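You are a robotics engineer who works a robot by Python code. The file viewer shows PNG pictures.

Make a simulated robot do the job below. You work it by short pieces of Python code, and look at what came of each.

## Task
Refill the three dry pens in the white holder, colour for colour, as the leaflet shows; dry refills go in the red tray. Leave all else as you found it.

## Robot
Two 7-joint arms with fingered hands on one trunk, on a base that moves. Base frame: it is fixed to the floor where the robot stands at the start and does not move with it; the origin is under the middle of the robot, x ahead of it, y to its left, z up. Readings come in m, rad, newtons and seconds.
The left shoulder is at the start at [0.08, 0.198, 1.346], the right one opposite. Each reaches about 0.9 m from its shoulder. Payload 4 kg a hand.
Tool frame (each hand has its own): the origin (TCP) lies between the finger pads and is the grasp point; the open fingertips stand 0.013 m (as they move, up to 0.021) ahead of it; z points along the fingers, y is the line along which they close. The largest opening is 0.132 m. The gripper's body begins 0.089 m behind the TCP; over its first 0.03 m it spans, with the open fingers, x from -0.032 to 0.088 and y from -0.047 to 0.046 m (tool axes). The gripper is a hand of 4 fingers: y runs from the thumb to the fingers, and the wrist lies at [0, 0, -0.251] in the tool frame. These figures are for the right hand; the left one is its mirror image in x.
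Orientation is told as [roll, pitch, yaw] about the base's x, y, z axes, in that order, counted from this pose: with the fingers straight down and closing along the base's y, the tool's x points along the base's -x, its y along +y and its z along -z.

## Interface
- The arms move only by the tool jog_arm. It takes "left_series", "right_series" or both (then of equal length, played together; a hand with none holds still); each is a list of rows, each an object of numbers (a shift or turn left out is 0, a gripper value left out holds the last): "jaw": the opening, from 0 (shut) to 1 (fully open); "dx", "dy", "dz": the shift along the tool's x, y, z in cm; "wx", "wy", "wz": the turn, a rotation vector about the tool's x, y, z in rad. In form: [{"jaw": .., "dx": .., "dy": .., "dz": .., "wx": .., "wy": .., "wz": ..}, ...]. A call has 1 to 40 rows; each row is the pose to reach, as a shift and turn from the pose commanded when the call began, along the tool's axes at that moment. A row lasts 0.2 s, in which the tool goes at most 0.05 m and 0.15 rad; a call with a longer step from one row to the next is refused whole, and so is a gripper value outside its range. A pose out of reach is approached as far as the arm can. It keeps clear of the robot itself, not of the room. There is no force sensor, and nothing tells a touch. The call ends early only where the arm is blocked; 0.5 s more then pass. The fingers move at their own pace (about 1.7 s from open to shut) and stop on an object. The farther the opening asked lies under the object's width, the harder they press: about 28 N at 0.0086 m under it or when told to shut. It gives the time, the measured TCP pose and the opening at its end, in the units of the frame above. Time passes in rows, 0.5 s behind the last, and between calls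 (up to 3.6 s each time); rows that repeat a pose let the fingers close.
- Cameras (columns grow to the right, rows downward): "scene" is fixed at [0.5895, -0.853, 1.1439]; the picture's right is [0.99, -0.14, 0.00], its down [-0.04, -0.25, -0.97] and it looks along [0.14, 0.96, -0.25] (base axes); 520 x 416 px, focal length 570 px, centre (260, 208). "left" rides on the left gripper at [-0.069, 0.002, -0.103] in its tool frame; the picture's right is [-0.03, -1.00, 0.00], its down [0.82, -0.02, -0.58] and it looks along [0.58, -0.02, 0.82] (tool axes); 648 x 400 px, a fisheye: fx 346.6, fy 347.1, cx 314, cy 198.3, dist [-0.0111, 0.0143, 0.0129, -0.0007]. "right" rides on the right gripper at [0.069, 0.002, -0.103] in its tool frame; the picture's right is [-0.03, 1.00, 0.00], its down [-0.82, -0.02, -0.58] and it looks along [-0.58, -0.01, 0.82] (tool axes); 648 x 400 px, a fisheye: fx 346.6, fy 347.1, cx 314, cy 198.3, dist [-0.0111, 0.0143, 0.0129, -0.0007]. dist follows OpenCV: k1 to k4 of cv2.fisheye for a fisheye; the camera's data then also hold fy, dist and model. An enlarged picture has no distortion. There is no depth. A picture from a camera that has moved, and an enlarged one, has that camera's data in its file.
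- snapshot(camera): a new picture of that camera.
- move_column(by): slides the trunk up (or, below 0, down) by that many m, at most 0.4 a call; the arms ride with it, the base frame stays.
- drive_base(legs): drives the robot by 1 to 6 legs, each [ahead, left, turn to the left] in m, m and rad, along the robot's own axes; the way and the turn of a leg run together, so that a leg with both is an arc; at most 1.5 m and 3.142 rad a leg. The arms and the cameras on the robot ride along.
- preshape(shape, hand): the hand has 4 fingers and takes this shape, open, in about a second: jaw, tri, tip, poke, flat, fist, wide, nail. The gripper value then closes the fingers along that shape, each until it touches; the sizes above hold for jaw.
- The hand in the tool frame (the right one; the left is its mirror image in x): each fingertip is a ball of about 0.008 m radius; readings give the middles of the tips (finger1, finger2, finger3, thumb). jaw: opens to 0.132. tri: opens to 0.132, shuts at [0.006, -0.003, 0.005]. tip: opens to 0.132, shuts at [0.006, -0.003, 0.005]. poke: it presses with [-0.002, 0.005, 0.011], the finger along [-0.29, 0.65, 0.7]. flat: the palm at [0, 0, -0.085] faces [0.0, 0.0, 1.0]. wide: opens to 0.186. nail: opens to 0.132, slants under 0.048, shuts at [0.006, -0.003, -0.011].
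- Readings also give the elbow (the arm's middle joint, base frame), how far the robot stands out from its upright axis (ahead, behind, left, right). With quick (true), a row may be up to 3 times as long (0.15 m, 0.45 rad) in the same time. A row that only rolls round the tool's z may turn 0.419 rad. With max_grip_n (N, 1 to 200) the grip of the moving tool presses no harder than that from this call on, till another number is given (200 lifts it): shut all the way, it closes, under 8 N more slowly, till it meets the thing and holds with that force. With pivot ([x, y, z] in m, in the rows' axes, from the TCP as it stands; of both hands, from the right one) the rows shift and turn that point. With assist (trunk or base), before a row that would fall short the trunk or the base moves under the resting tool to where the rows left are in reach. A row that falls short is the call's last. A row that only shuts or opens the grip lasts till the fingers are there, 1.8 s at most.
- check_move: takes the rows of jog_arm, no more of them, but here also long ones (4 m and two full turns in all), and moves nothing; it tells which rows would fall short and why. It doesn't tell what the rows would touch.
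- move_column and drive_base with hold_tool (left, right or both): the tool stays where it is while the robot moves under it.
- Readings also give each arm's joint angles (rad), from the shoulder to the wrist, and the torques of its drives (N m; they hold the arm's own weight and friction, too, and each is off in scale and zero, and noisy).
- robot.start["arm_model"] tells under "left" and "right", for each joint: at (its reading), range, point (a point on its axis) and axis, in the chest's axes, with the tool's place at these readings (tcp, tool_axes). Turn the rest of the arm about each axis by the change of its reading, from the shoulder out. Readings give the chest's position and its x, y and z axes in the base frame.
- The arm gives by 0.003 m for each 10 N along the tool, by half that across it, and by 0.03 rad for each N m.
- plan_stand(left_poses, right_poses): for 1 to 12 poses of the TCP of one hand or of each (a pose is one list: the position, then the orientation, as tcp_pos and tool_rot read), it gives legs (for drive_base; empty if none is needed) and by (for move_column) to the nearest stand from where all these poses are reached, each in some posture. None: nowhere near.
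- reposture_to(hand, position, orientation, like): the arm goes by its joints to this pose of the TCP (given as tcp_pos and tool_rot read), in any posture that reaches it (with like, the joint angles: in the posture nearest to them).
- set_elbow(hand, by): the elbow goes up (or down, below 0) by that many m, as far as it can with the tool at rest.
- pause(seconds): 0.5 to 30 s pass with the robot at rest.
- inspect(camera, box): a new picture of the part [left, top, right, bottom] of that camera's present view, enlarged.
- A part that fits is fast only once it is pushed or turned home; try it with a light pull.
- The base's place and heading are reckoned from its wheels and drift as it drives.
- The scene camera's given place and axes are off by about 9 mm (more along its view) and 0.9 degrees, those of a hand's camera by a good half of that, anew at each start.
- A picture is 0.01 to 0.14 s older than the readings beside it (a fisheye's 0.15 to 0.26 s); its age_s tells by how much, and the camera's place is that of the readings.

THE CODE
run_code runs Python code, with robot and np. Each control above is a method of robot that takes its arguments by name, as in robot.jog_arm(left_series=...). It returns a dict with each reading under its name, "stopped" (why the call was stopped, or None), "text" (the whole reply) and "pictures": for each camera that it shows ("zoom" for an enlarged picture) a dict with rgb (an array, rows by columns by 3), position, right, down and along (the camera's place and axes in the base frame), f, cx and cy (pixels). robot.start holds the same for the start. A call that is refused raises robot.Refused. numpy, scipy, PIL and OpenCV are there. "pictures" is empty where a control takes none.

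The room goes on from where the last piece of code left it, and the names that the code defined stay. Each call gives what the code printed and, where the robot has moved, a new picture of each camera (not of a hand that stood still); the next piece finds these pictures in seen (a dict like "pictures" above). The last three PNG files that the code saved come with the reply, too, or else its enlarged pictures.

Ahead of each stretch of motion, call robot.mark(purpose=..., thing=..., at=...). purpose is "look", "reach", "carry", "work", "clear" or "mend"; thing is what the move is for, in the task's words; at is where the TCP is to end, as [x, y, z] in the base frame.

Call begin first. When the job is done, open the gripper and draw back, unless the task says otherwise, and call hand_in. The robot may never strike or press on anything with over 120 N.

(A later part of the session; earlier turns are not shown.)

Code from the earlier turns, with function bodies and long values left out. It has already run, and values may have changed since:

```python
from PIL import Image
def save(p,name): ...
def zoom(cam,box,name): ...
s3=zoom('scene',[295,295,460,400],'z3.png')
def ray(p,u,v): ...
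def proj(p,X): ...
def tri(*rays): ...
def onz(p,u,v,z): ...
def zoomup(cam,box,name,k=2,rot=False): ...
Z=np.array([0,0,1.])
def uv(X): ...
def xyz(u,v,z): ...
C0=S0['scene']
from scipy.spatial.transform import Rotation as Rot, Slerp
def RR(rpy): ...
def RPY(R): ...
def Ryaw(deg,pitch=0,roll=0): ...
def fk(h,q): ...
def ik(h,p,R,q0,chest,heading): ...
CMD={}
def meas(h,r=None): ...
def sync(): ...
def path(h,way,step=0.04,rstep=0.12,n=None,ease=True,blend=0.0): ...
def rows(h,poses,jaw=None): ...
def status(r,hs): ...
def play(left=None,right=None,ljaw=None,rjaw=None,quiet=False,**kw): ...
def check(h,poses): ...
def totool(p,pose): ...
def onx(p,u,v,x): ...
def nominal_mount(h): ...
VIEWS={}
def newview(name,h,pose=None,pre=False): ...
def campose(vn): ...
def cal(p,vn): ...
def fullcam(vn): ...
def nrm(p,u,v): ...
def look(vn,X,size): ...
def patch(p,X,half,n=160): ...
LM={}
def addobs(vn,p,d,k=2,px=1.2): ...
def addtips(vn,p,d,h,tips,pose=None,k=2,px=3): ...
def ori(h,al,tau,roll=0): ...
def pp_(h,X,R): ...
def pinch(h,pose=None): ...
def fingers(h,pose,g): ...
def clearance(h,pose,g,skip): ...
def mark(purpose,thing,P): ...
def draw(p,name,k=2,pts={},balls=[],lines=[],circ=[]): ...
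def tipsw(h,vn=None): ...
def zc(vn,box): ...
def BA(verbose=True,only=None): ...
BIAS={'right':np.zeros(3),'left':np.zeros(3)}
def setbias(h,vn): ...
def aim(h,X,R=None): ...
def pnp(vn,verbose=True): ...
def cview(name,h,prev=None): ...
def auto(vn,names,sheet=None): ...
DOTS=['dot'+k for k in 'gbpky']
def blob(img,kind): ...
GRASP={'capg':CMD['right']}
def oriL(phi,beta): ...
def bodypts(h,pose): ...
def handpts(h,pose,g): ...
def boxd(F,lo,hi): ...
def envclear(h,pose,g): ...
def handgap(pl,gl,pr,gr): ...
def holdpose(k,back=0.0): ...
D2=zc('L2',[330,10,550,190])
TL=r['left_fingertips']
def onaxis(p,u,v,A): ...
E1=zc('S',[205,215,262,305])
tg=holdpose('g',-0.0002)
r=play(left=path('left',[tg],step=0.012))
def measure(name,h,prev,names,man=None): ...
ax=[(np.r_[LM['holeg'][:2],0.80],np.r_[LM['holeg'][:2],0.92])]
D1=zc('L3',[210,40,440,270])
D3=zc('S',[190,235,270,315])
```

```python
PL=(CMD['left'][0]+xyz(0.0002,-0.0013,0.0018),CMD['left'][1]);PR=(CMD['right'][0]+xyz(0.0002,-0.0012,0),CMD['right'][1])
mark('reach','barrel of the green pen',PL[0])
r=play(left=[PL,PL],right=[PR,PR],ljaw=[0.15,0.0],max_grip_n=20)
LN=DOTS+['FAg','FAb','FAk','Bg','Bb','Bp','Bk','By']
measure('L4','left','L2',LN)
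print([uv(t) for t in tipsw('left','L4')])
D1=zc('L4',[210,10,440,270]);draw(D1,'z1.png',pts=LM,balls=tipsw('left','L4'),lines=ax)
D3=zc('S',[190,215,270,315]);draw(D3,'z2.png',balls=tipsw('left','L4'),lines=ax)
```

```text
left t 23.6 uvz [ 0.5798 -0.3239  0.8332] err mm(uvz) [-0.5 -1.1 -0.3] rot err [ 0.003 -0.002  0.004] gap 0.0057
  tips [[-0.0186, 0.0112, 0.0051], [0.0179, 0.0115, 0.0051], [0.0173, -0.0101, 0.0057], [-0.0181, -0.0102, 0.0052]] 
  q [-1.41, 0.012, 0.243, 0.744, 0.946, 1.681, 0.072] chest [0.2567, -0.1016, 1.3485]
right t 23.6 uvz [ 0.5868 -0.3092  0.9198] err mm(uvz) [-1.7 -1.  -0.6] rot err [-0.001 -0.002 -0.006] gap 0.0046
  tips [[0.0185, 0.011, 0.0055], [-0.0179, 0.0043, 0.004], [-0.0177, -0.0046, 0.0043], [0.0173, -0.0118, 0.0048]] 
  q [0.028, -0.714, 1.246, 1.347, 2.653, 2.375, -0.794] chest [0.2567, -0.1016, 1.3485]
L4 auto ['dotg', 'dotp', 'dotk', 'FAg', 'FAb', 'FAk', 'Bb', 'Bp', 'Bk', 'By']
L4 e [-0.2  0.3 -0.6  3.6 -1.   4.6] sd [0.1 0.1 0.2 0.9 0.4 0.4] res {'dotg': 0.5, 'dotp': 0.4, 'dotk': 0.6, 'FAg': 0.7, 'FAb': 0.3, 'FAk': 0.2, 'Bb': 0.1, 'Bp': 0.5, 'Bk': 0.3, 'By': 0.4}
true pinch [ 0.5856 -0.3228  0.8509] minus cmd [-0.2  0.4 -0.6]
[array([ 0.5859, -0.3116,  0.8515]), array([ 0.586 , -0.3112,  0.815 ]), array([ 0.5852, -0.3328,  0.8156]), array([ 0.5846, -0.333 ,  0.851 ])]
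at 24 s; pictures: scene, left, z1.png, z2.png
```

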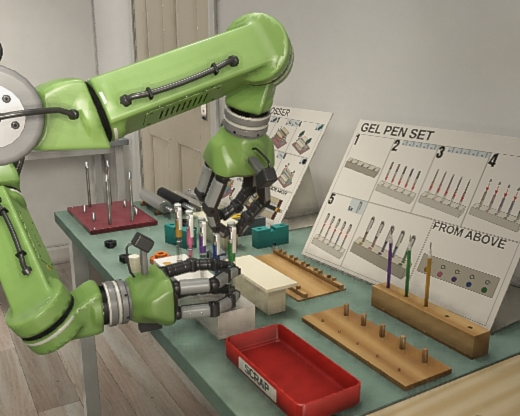

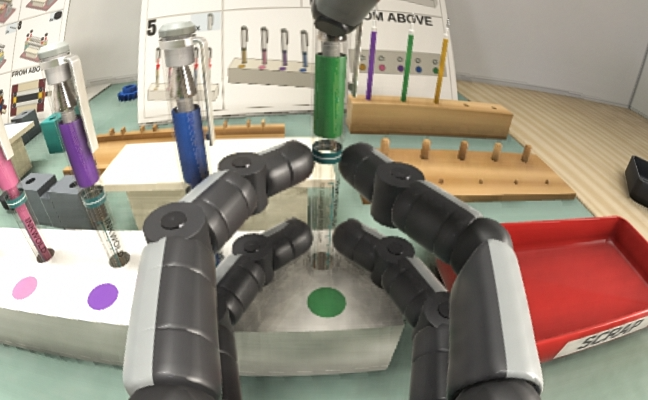

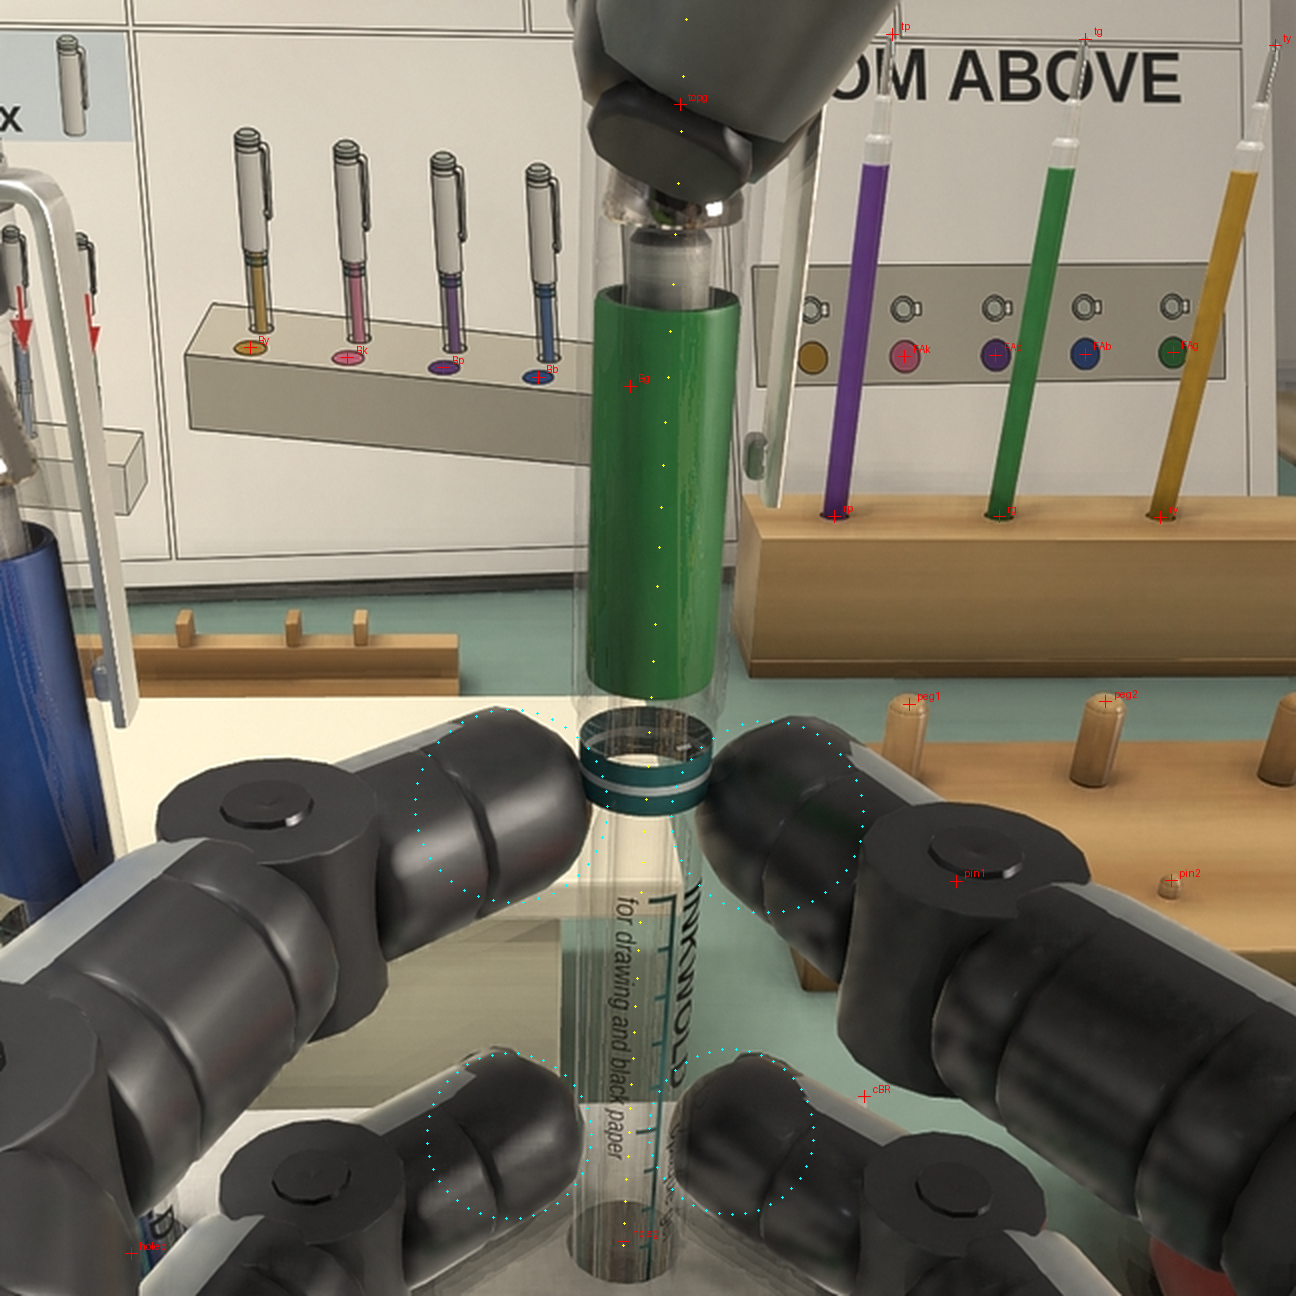

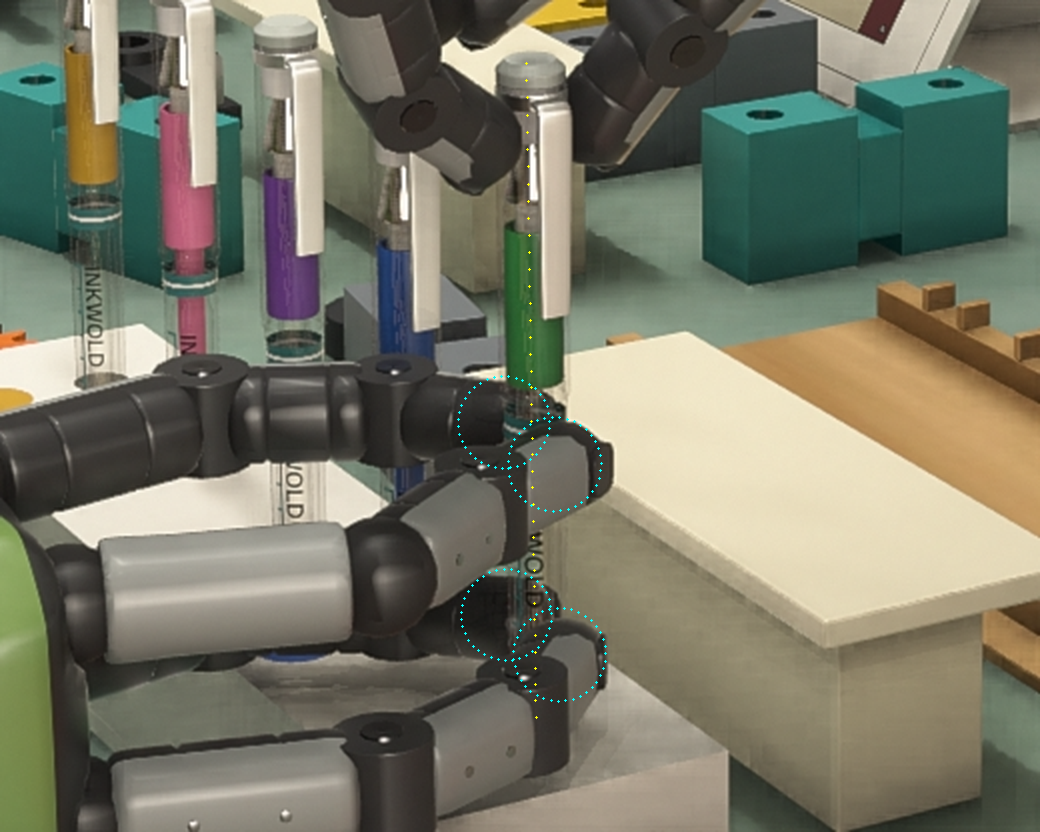

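```python
GRASP['capg']=CMD['right'];GRASP['holdg']=CMD['left']
REF={'capon_L':D1,'capon_S':D3}
P0,R0_=CMD['right']
mark('work','cap of the green pen',P0+Z*0.016)
r=play(right=[(P0+Z*d,R0_) for d in(0.002,0.005,0.008,0.012,0.016)])
D1=zc('L4',[210,10,440,270]);draw(D1,'z1.png',lines=ax)
D3=zc('S',[190,205,270,305]);draw(D3,'z2.png',lines=ax)
```

```text
right t 25.0 uvz [ 0.5884 -0.3106  0.9358] err mm(uvz) [-0.1 -2.4 -0.6] rot err [ 0.001 -0.002 -0.006] gap 0.0043
  tips [[0.0185, 0.011, 0.0055], [-0.0179, 0.0043, 0.004], [-0.0177, -0.0046, 0.0043], [0.0187, -0.0112, 0.005]] 
  q [0.03, -0.724, 1.295, 1.34, 2.615, 2.435, -0.826] chest [0.2568, -0.1016, 1.3485]
at 25 s; pictures: scene, right, left, z1.png, z2.png
```

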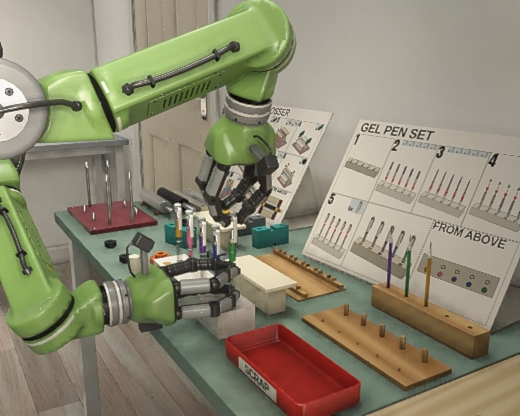

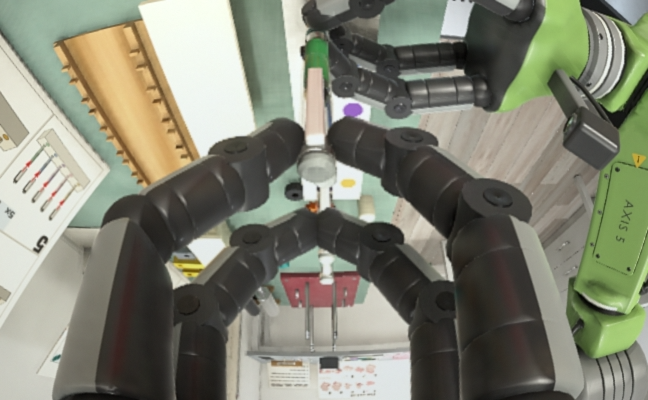

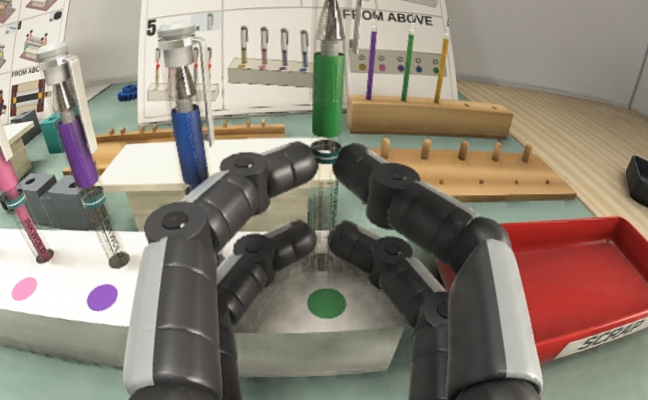

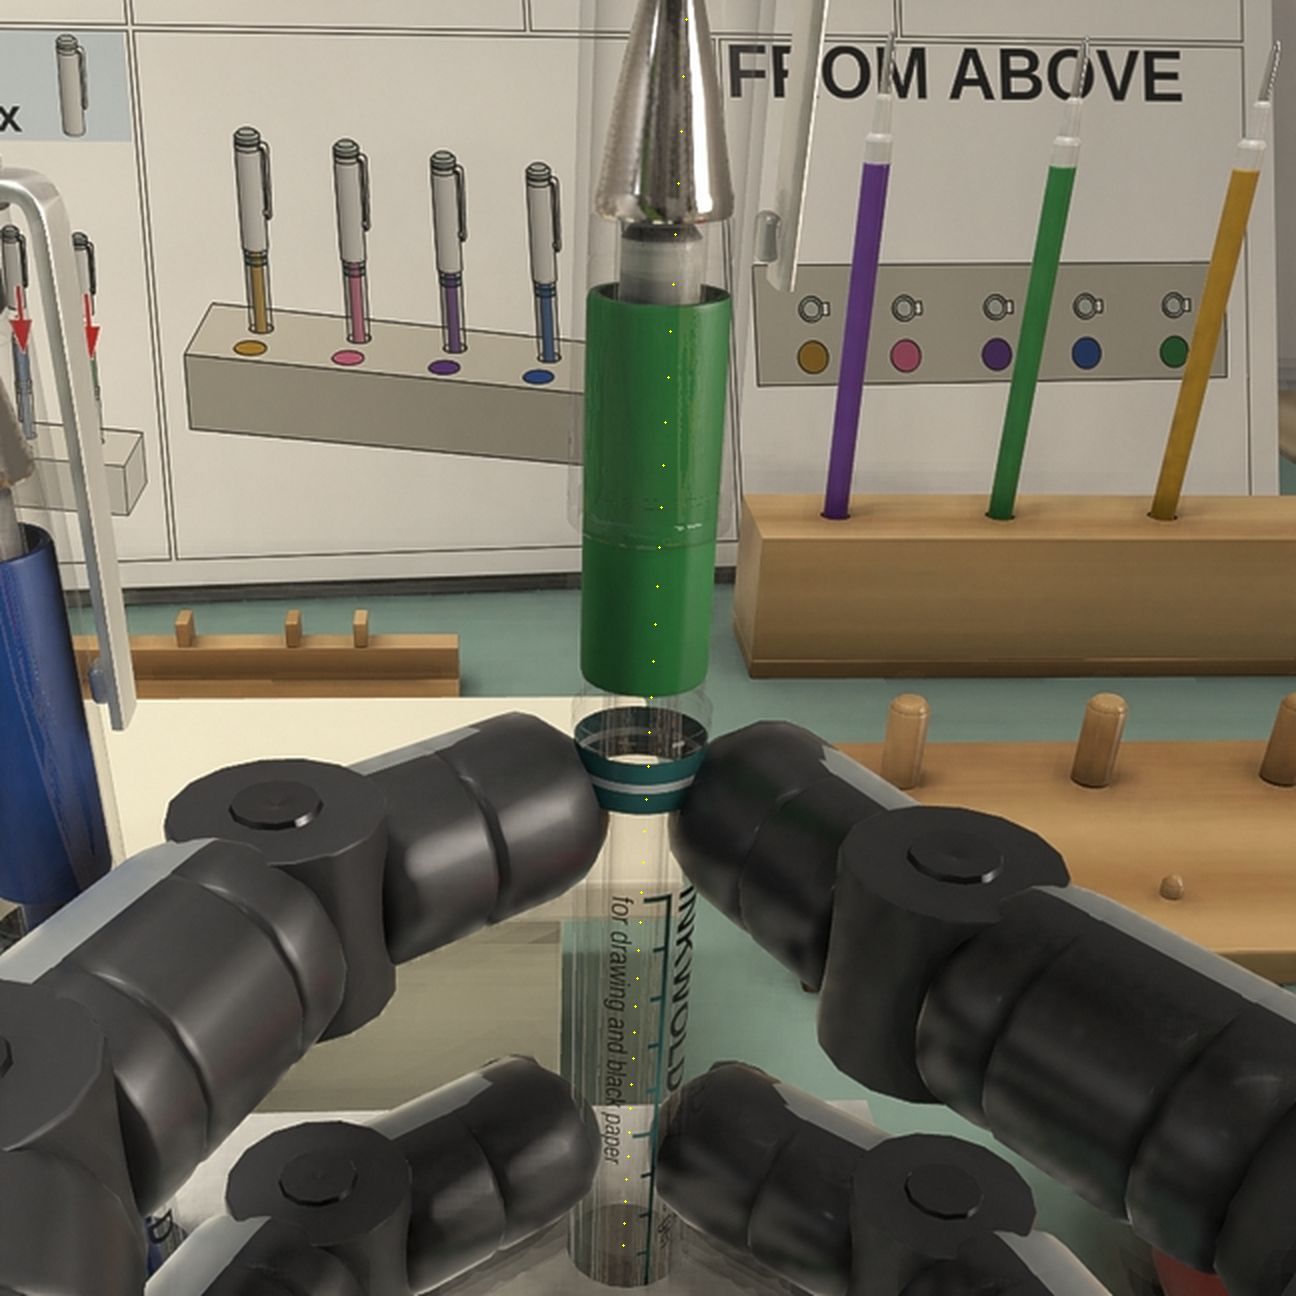

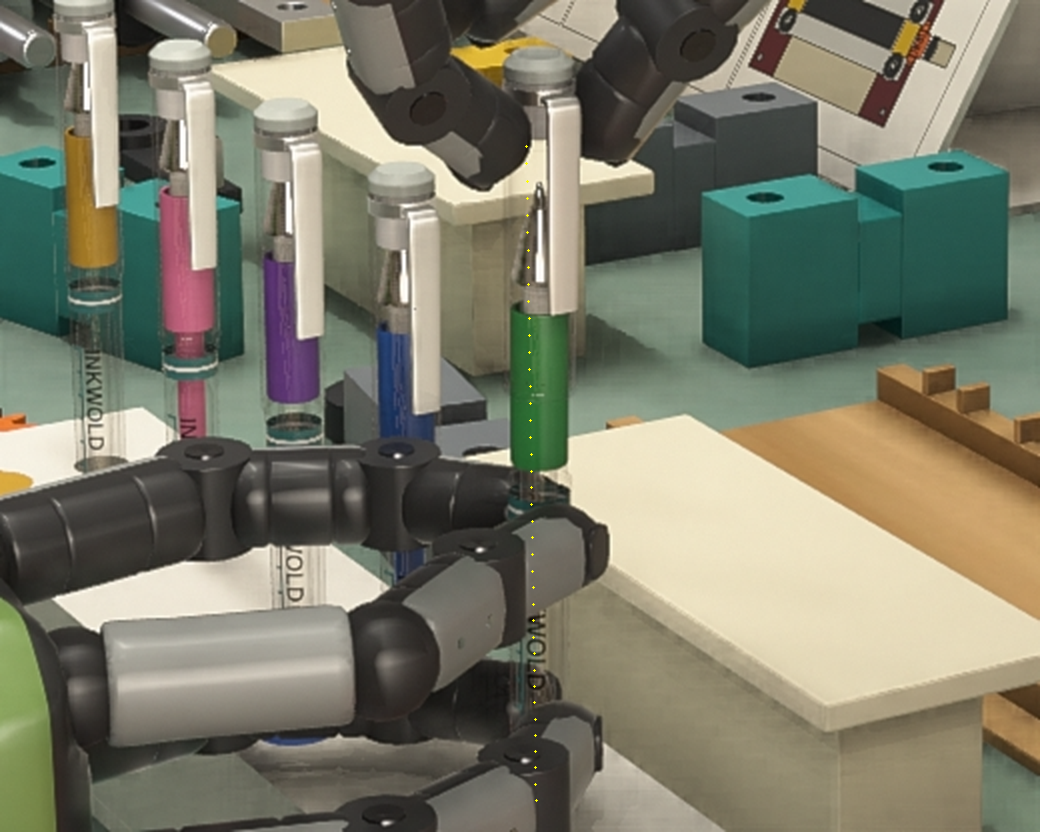

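```python
BIAS['right']=np.zeros(3)
P0,R0_=CMD['right'];X0=pinch('right');print(uv(X0))
CAPL=0.0475
Xp=LM['peg1']+Z*(CAPL+0.006)
way=[aim('right',X0+Z*0.055),aim('right',X0+Z*0.06+xyz(0.04,-0.02,0)),aim('right',Xp+Z*0.06),aim('right',Xp)]
pth=path('right',way[:1],step=0.015,ease=False)
sv=CMD['right'];CMD['right']=pth[-1];pth+=path('right',way[1:],step=0.03,blend=0.8);CMD['right']=sv
t=robot.check_move(right_series=rows('right',pth))['text'];print(len(pth),t)
if 'fall short' not in t:
    mark('carry','cap of the green pen',pth[-1][0])
    r=play(right=pth)
    measure('L5','left','L2',LN)
    pax=lambda n,z0=0.76,z1=0.86:[(np.r_[LM[n][:2],z0],np.r_[LM[n][:2],z1])]
    F1=look('S',LM['peg1']+Z*0.025,0.13);draw(F1,'z1.png',lines=pax('peg1'))
    F2=look('L5',LM['peg1']+Z*0.025,0.11);draw(F2,'z2.png',lines=pax('peg1'))
    F3=zc('L5',[270,0,390,120]);draw(F3,'z3.png',lines=ax)
```

```text
[ 0.5881 -0.3228  0.9245]
15 every row is in reach
right fingertips at the last pose, as now bent (base frame): [[0.824, -0.098, 0.841], [0.819, -0.065, 0.855], [0.828, -0.062, 0.855], [0.845, -0.091, 0.84]]
right t 28.5 uvz [ 0.7417 -0.3776  0.8519] err mm(uvz) [-1.4  0.6  0.3] rot err [-0.003 -0.004 -0.   ] gap 0.0
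  tips [[0.0182, 0.0048, 0.005], [-0.0178, 0.0051, 0.0051], [-0.0185, -0.0062, 0.0043], [0.0194, -0.0064, 0.0047]] 
  q [0.157, 0.061, 0.815, 0.763, 2.817, 2.082, -0.827] chest [0.2589, -0.1013, 1.348]
L5 auto ['dotg', 'dotp', 'dotk', 'FAg', 'Bb', 'Bp', 'Bk', 'By']
L5 e [ 0.4  0.4 -0.8  3.4 -0.5  4.6] sd [0.1 0.1 0.2 1.1 0.5 0.5] res {'dotg': 0.5, 'dotp': 0.6, 'dotk': 0.6, 'FAg': 0.8, 'Bb': 0.1, 'Bp': 0.4, 'Bk': 0.2, 'By': 0.4}
true pinch [ 0.5862 -0.323   0.8507] minus cmd [ 0.5  0.2 -0.7]
at 29 s; pictures: scene, right, left, z1.png, z2.png, z3.png
```

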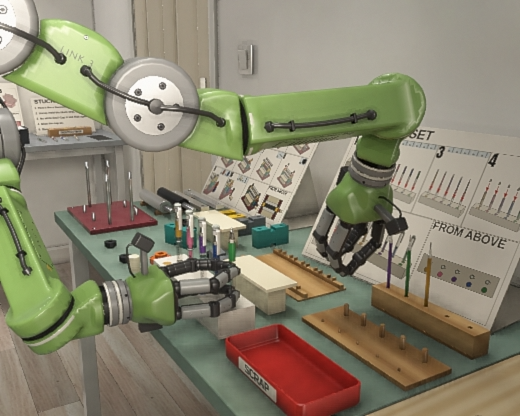

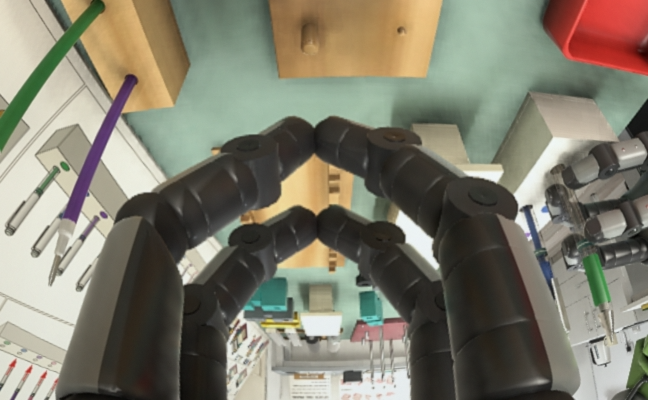

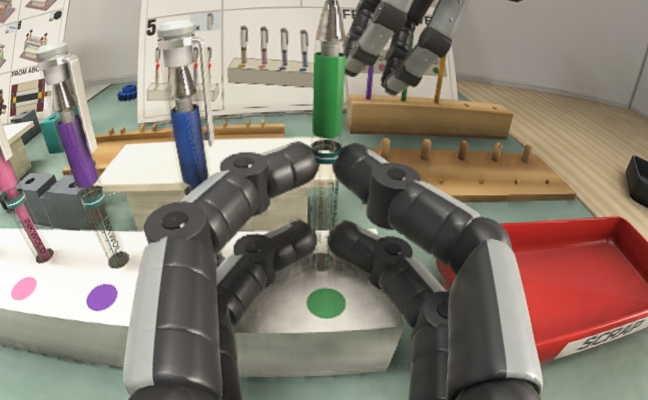

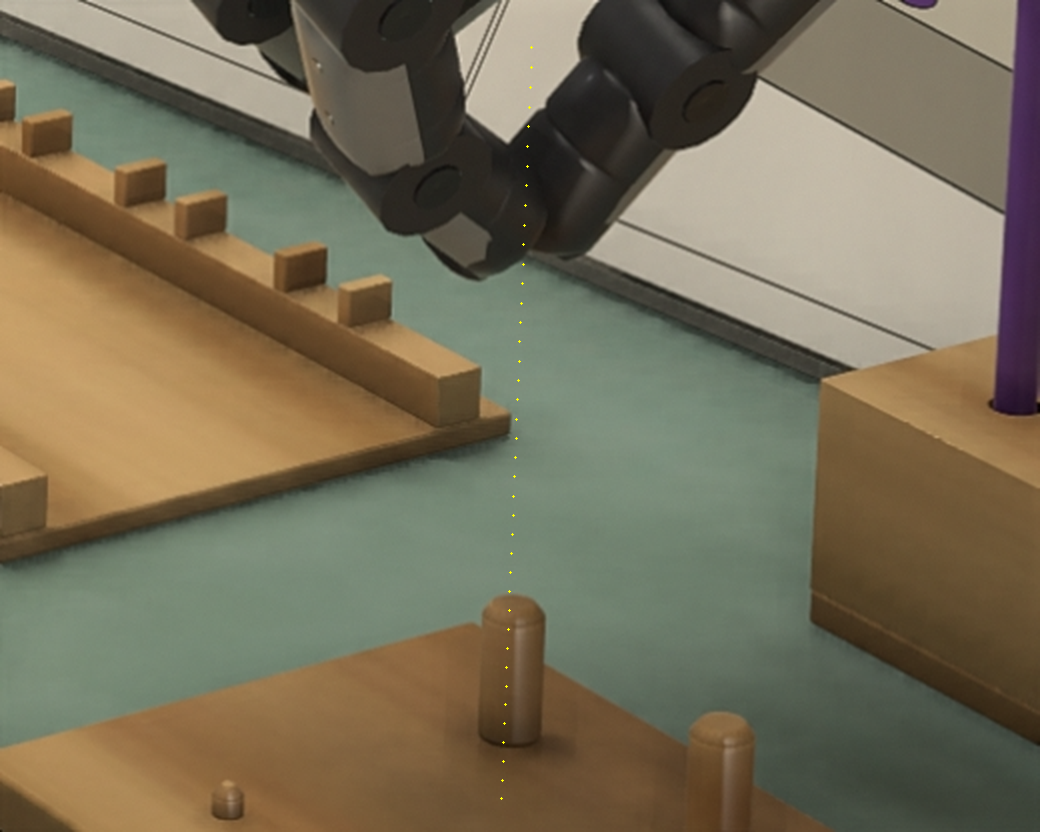

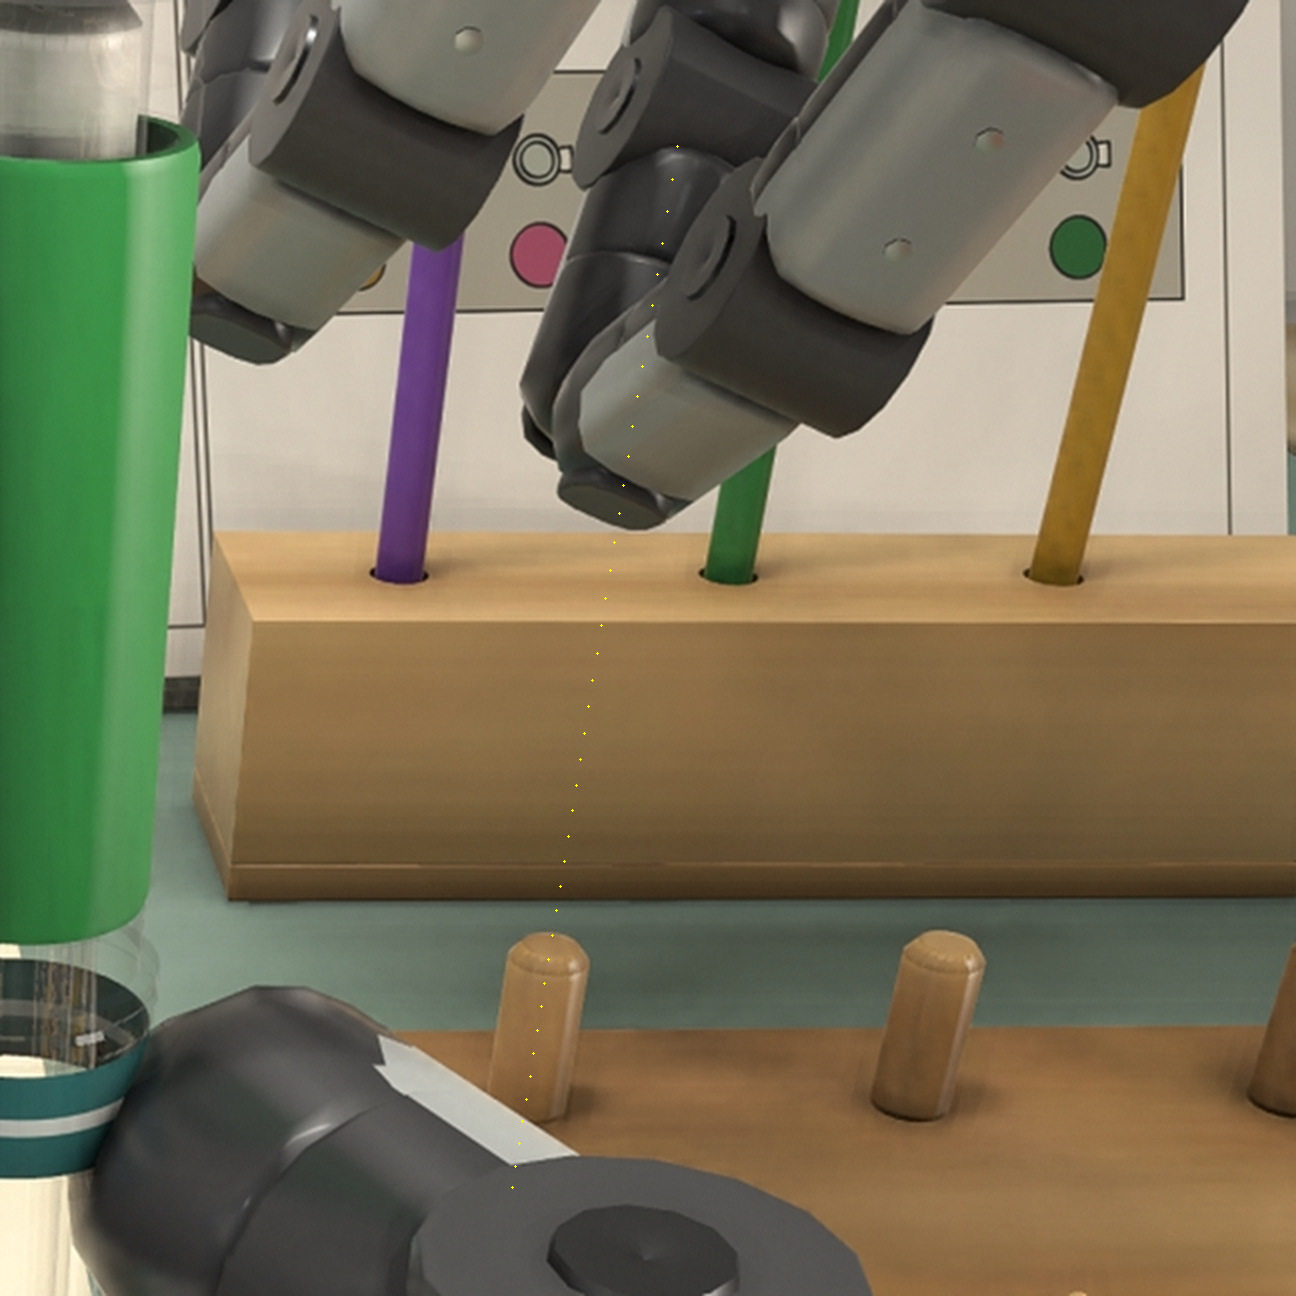

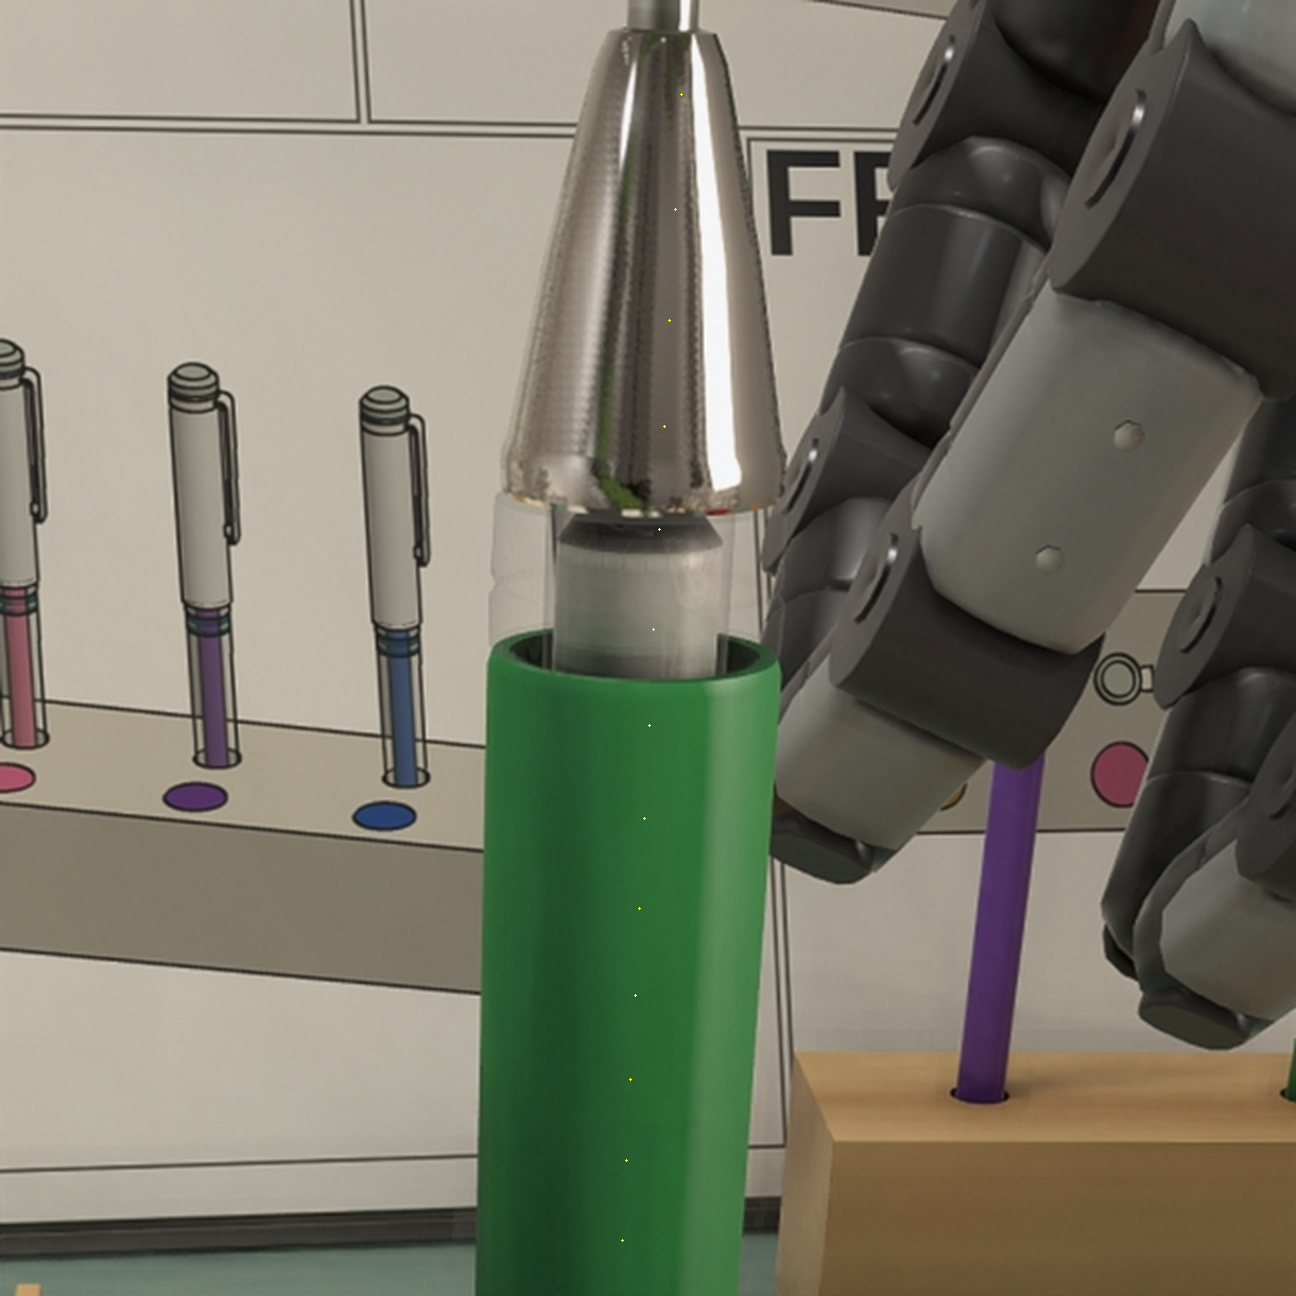

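```python
sn=robot.snapshot(camera='scene')['pictures']['scene']
d=np.abs(sn['rgb'].astype(int)-C0['rgb'].astype(int)).max(2)
Image.fromarray(np.vstack([sn['rgb'],np.dstack([np.clip(d*4,0,255)]*3).astype(np.uint8)])).resize((1040,1664),Image.LANCZOS).save('z1.png')
a=zoomup('right',[324,0,648,400],'z2.png')
b=zoomup('left',[0,0,324,400],'z3.png')
```

```text
at 29 s; pictures: z1.png, z2.png, z3.png
```

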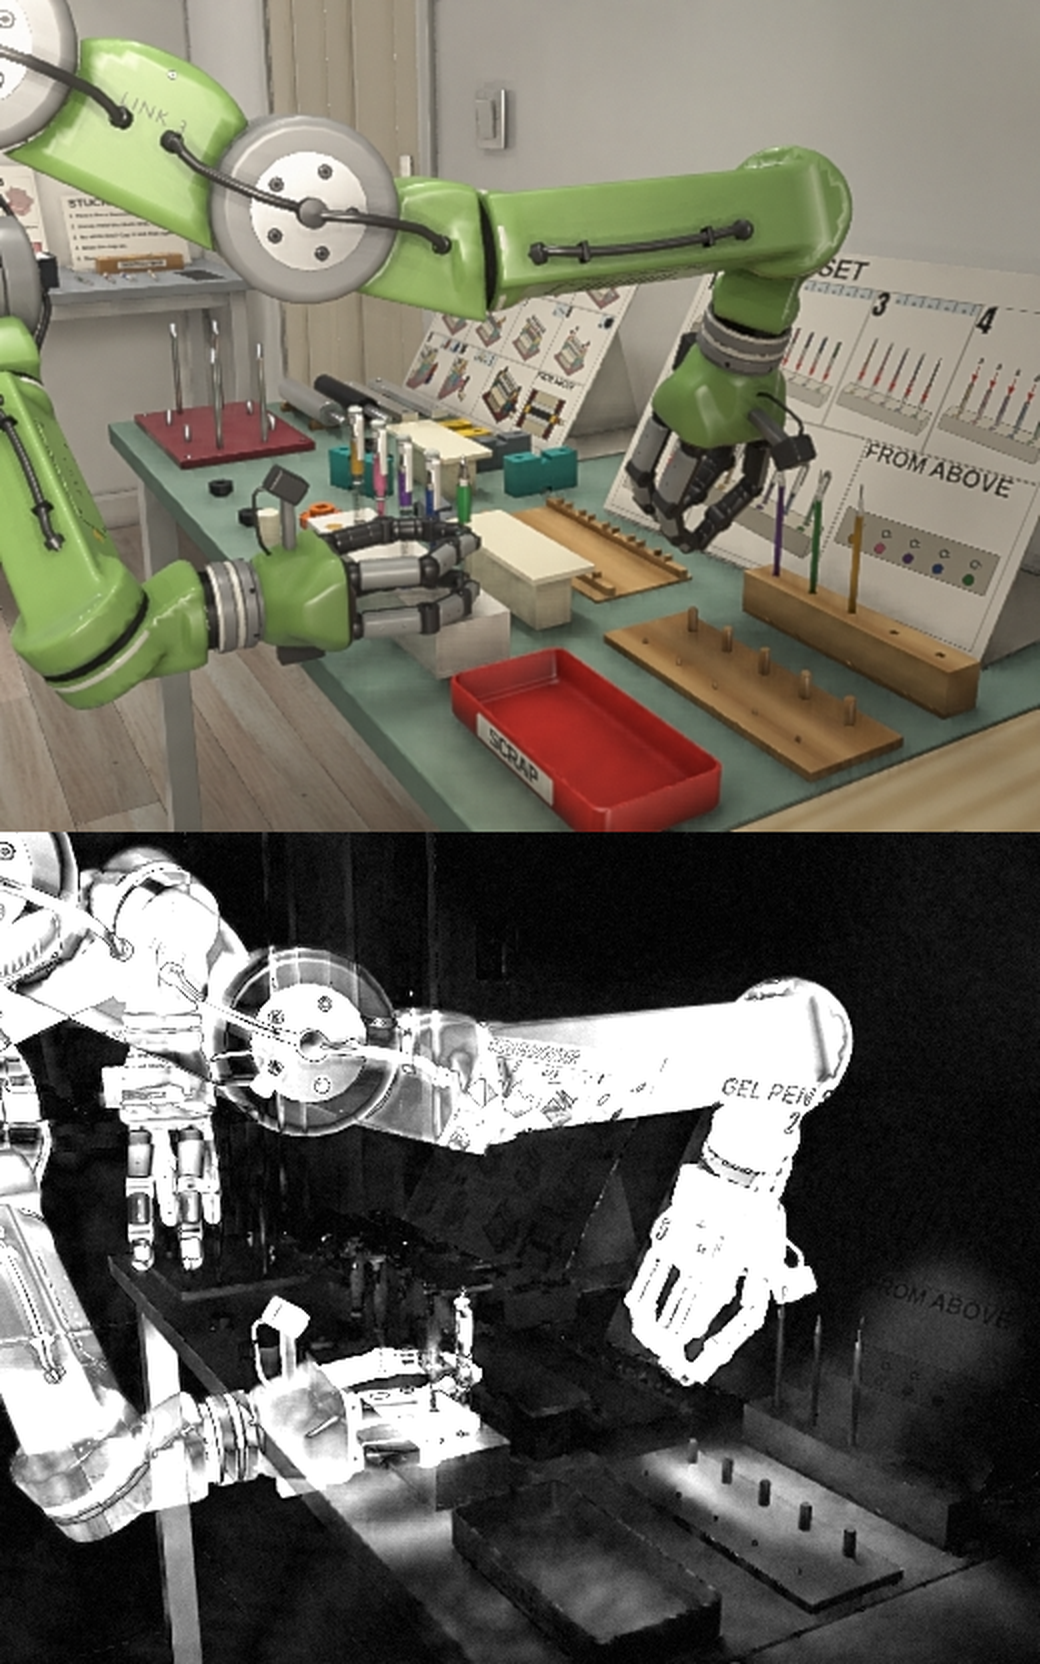

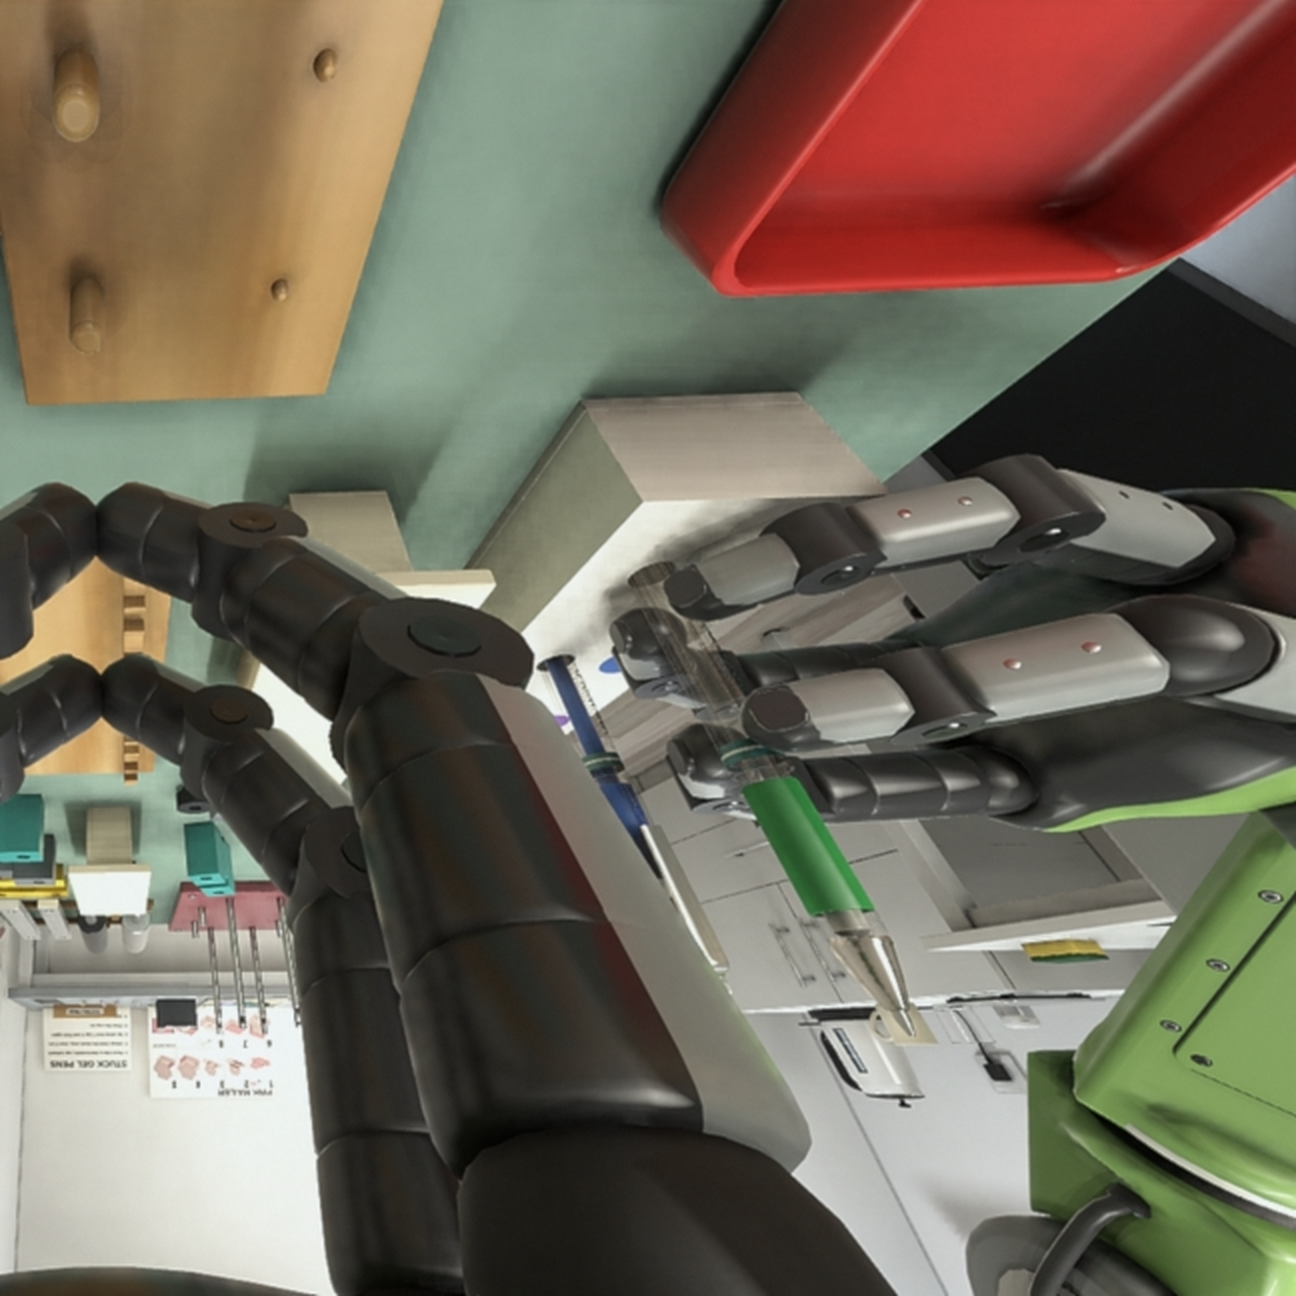

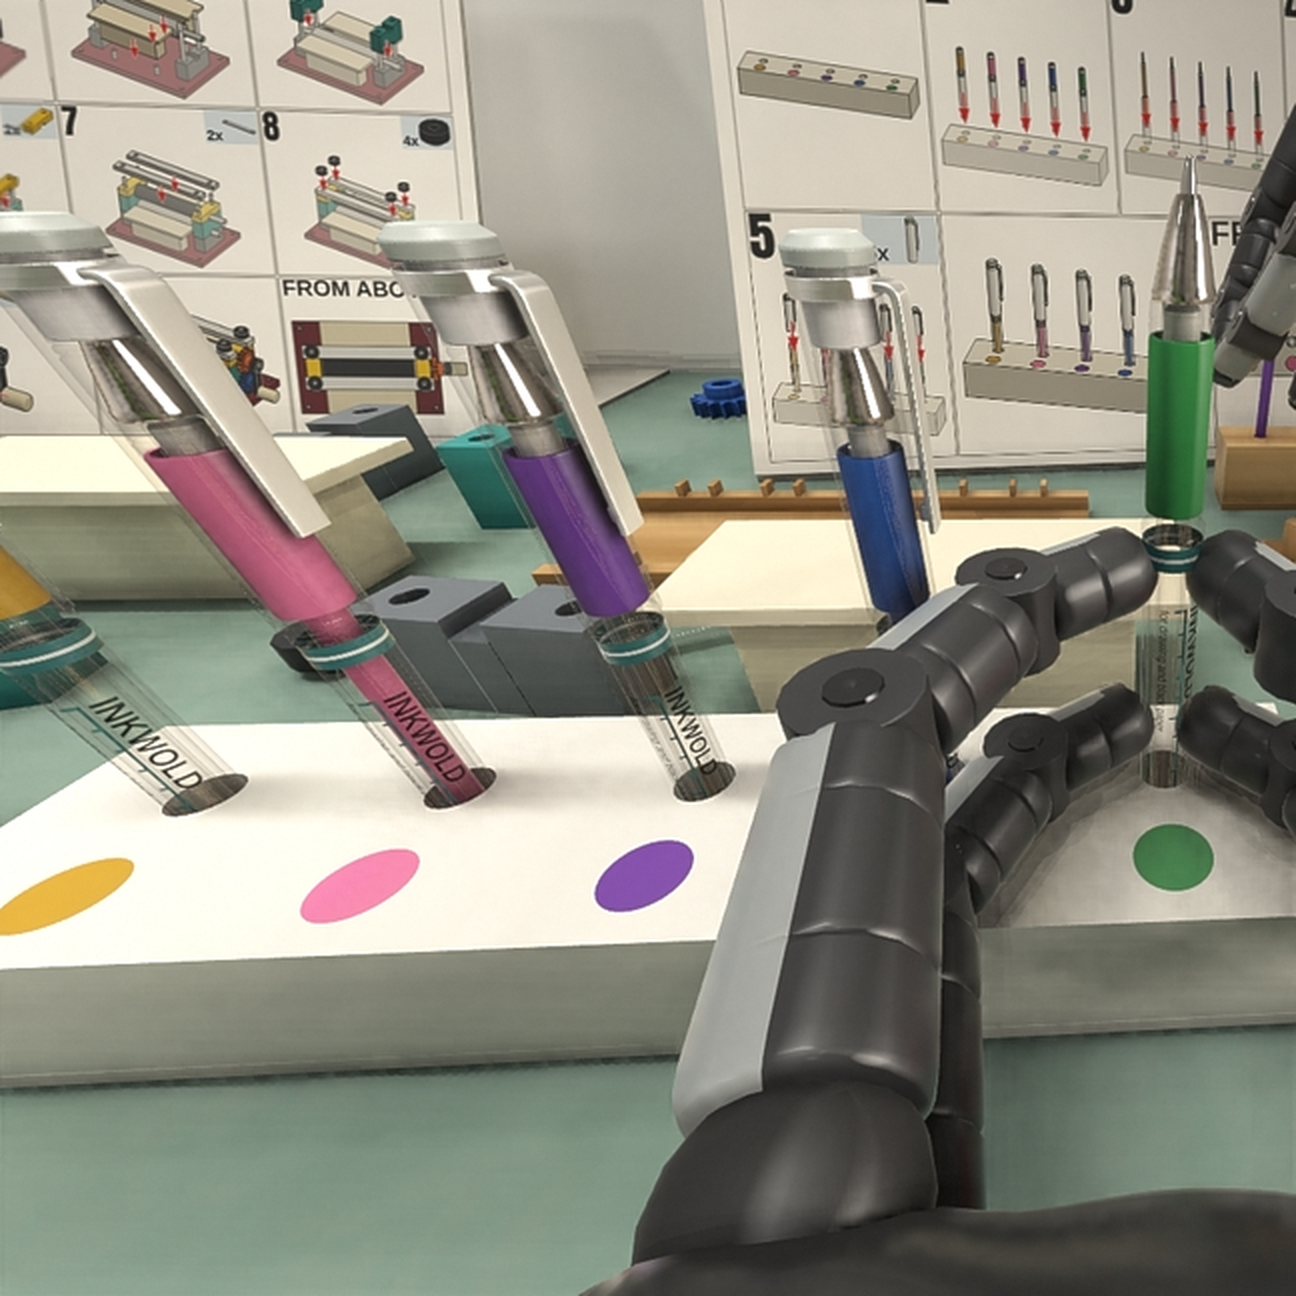

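```python
a=zoomup('right',[220,150,440,370],'z1.png')
b=zoomup('left',[324,0,648,400],'z2.png')
c=zoomup('right',[0,0,324,400],'z3.png')
```

```text
at 29 s; pictures: z1.png, z2.png, z3.png
```

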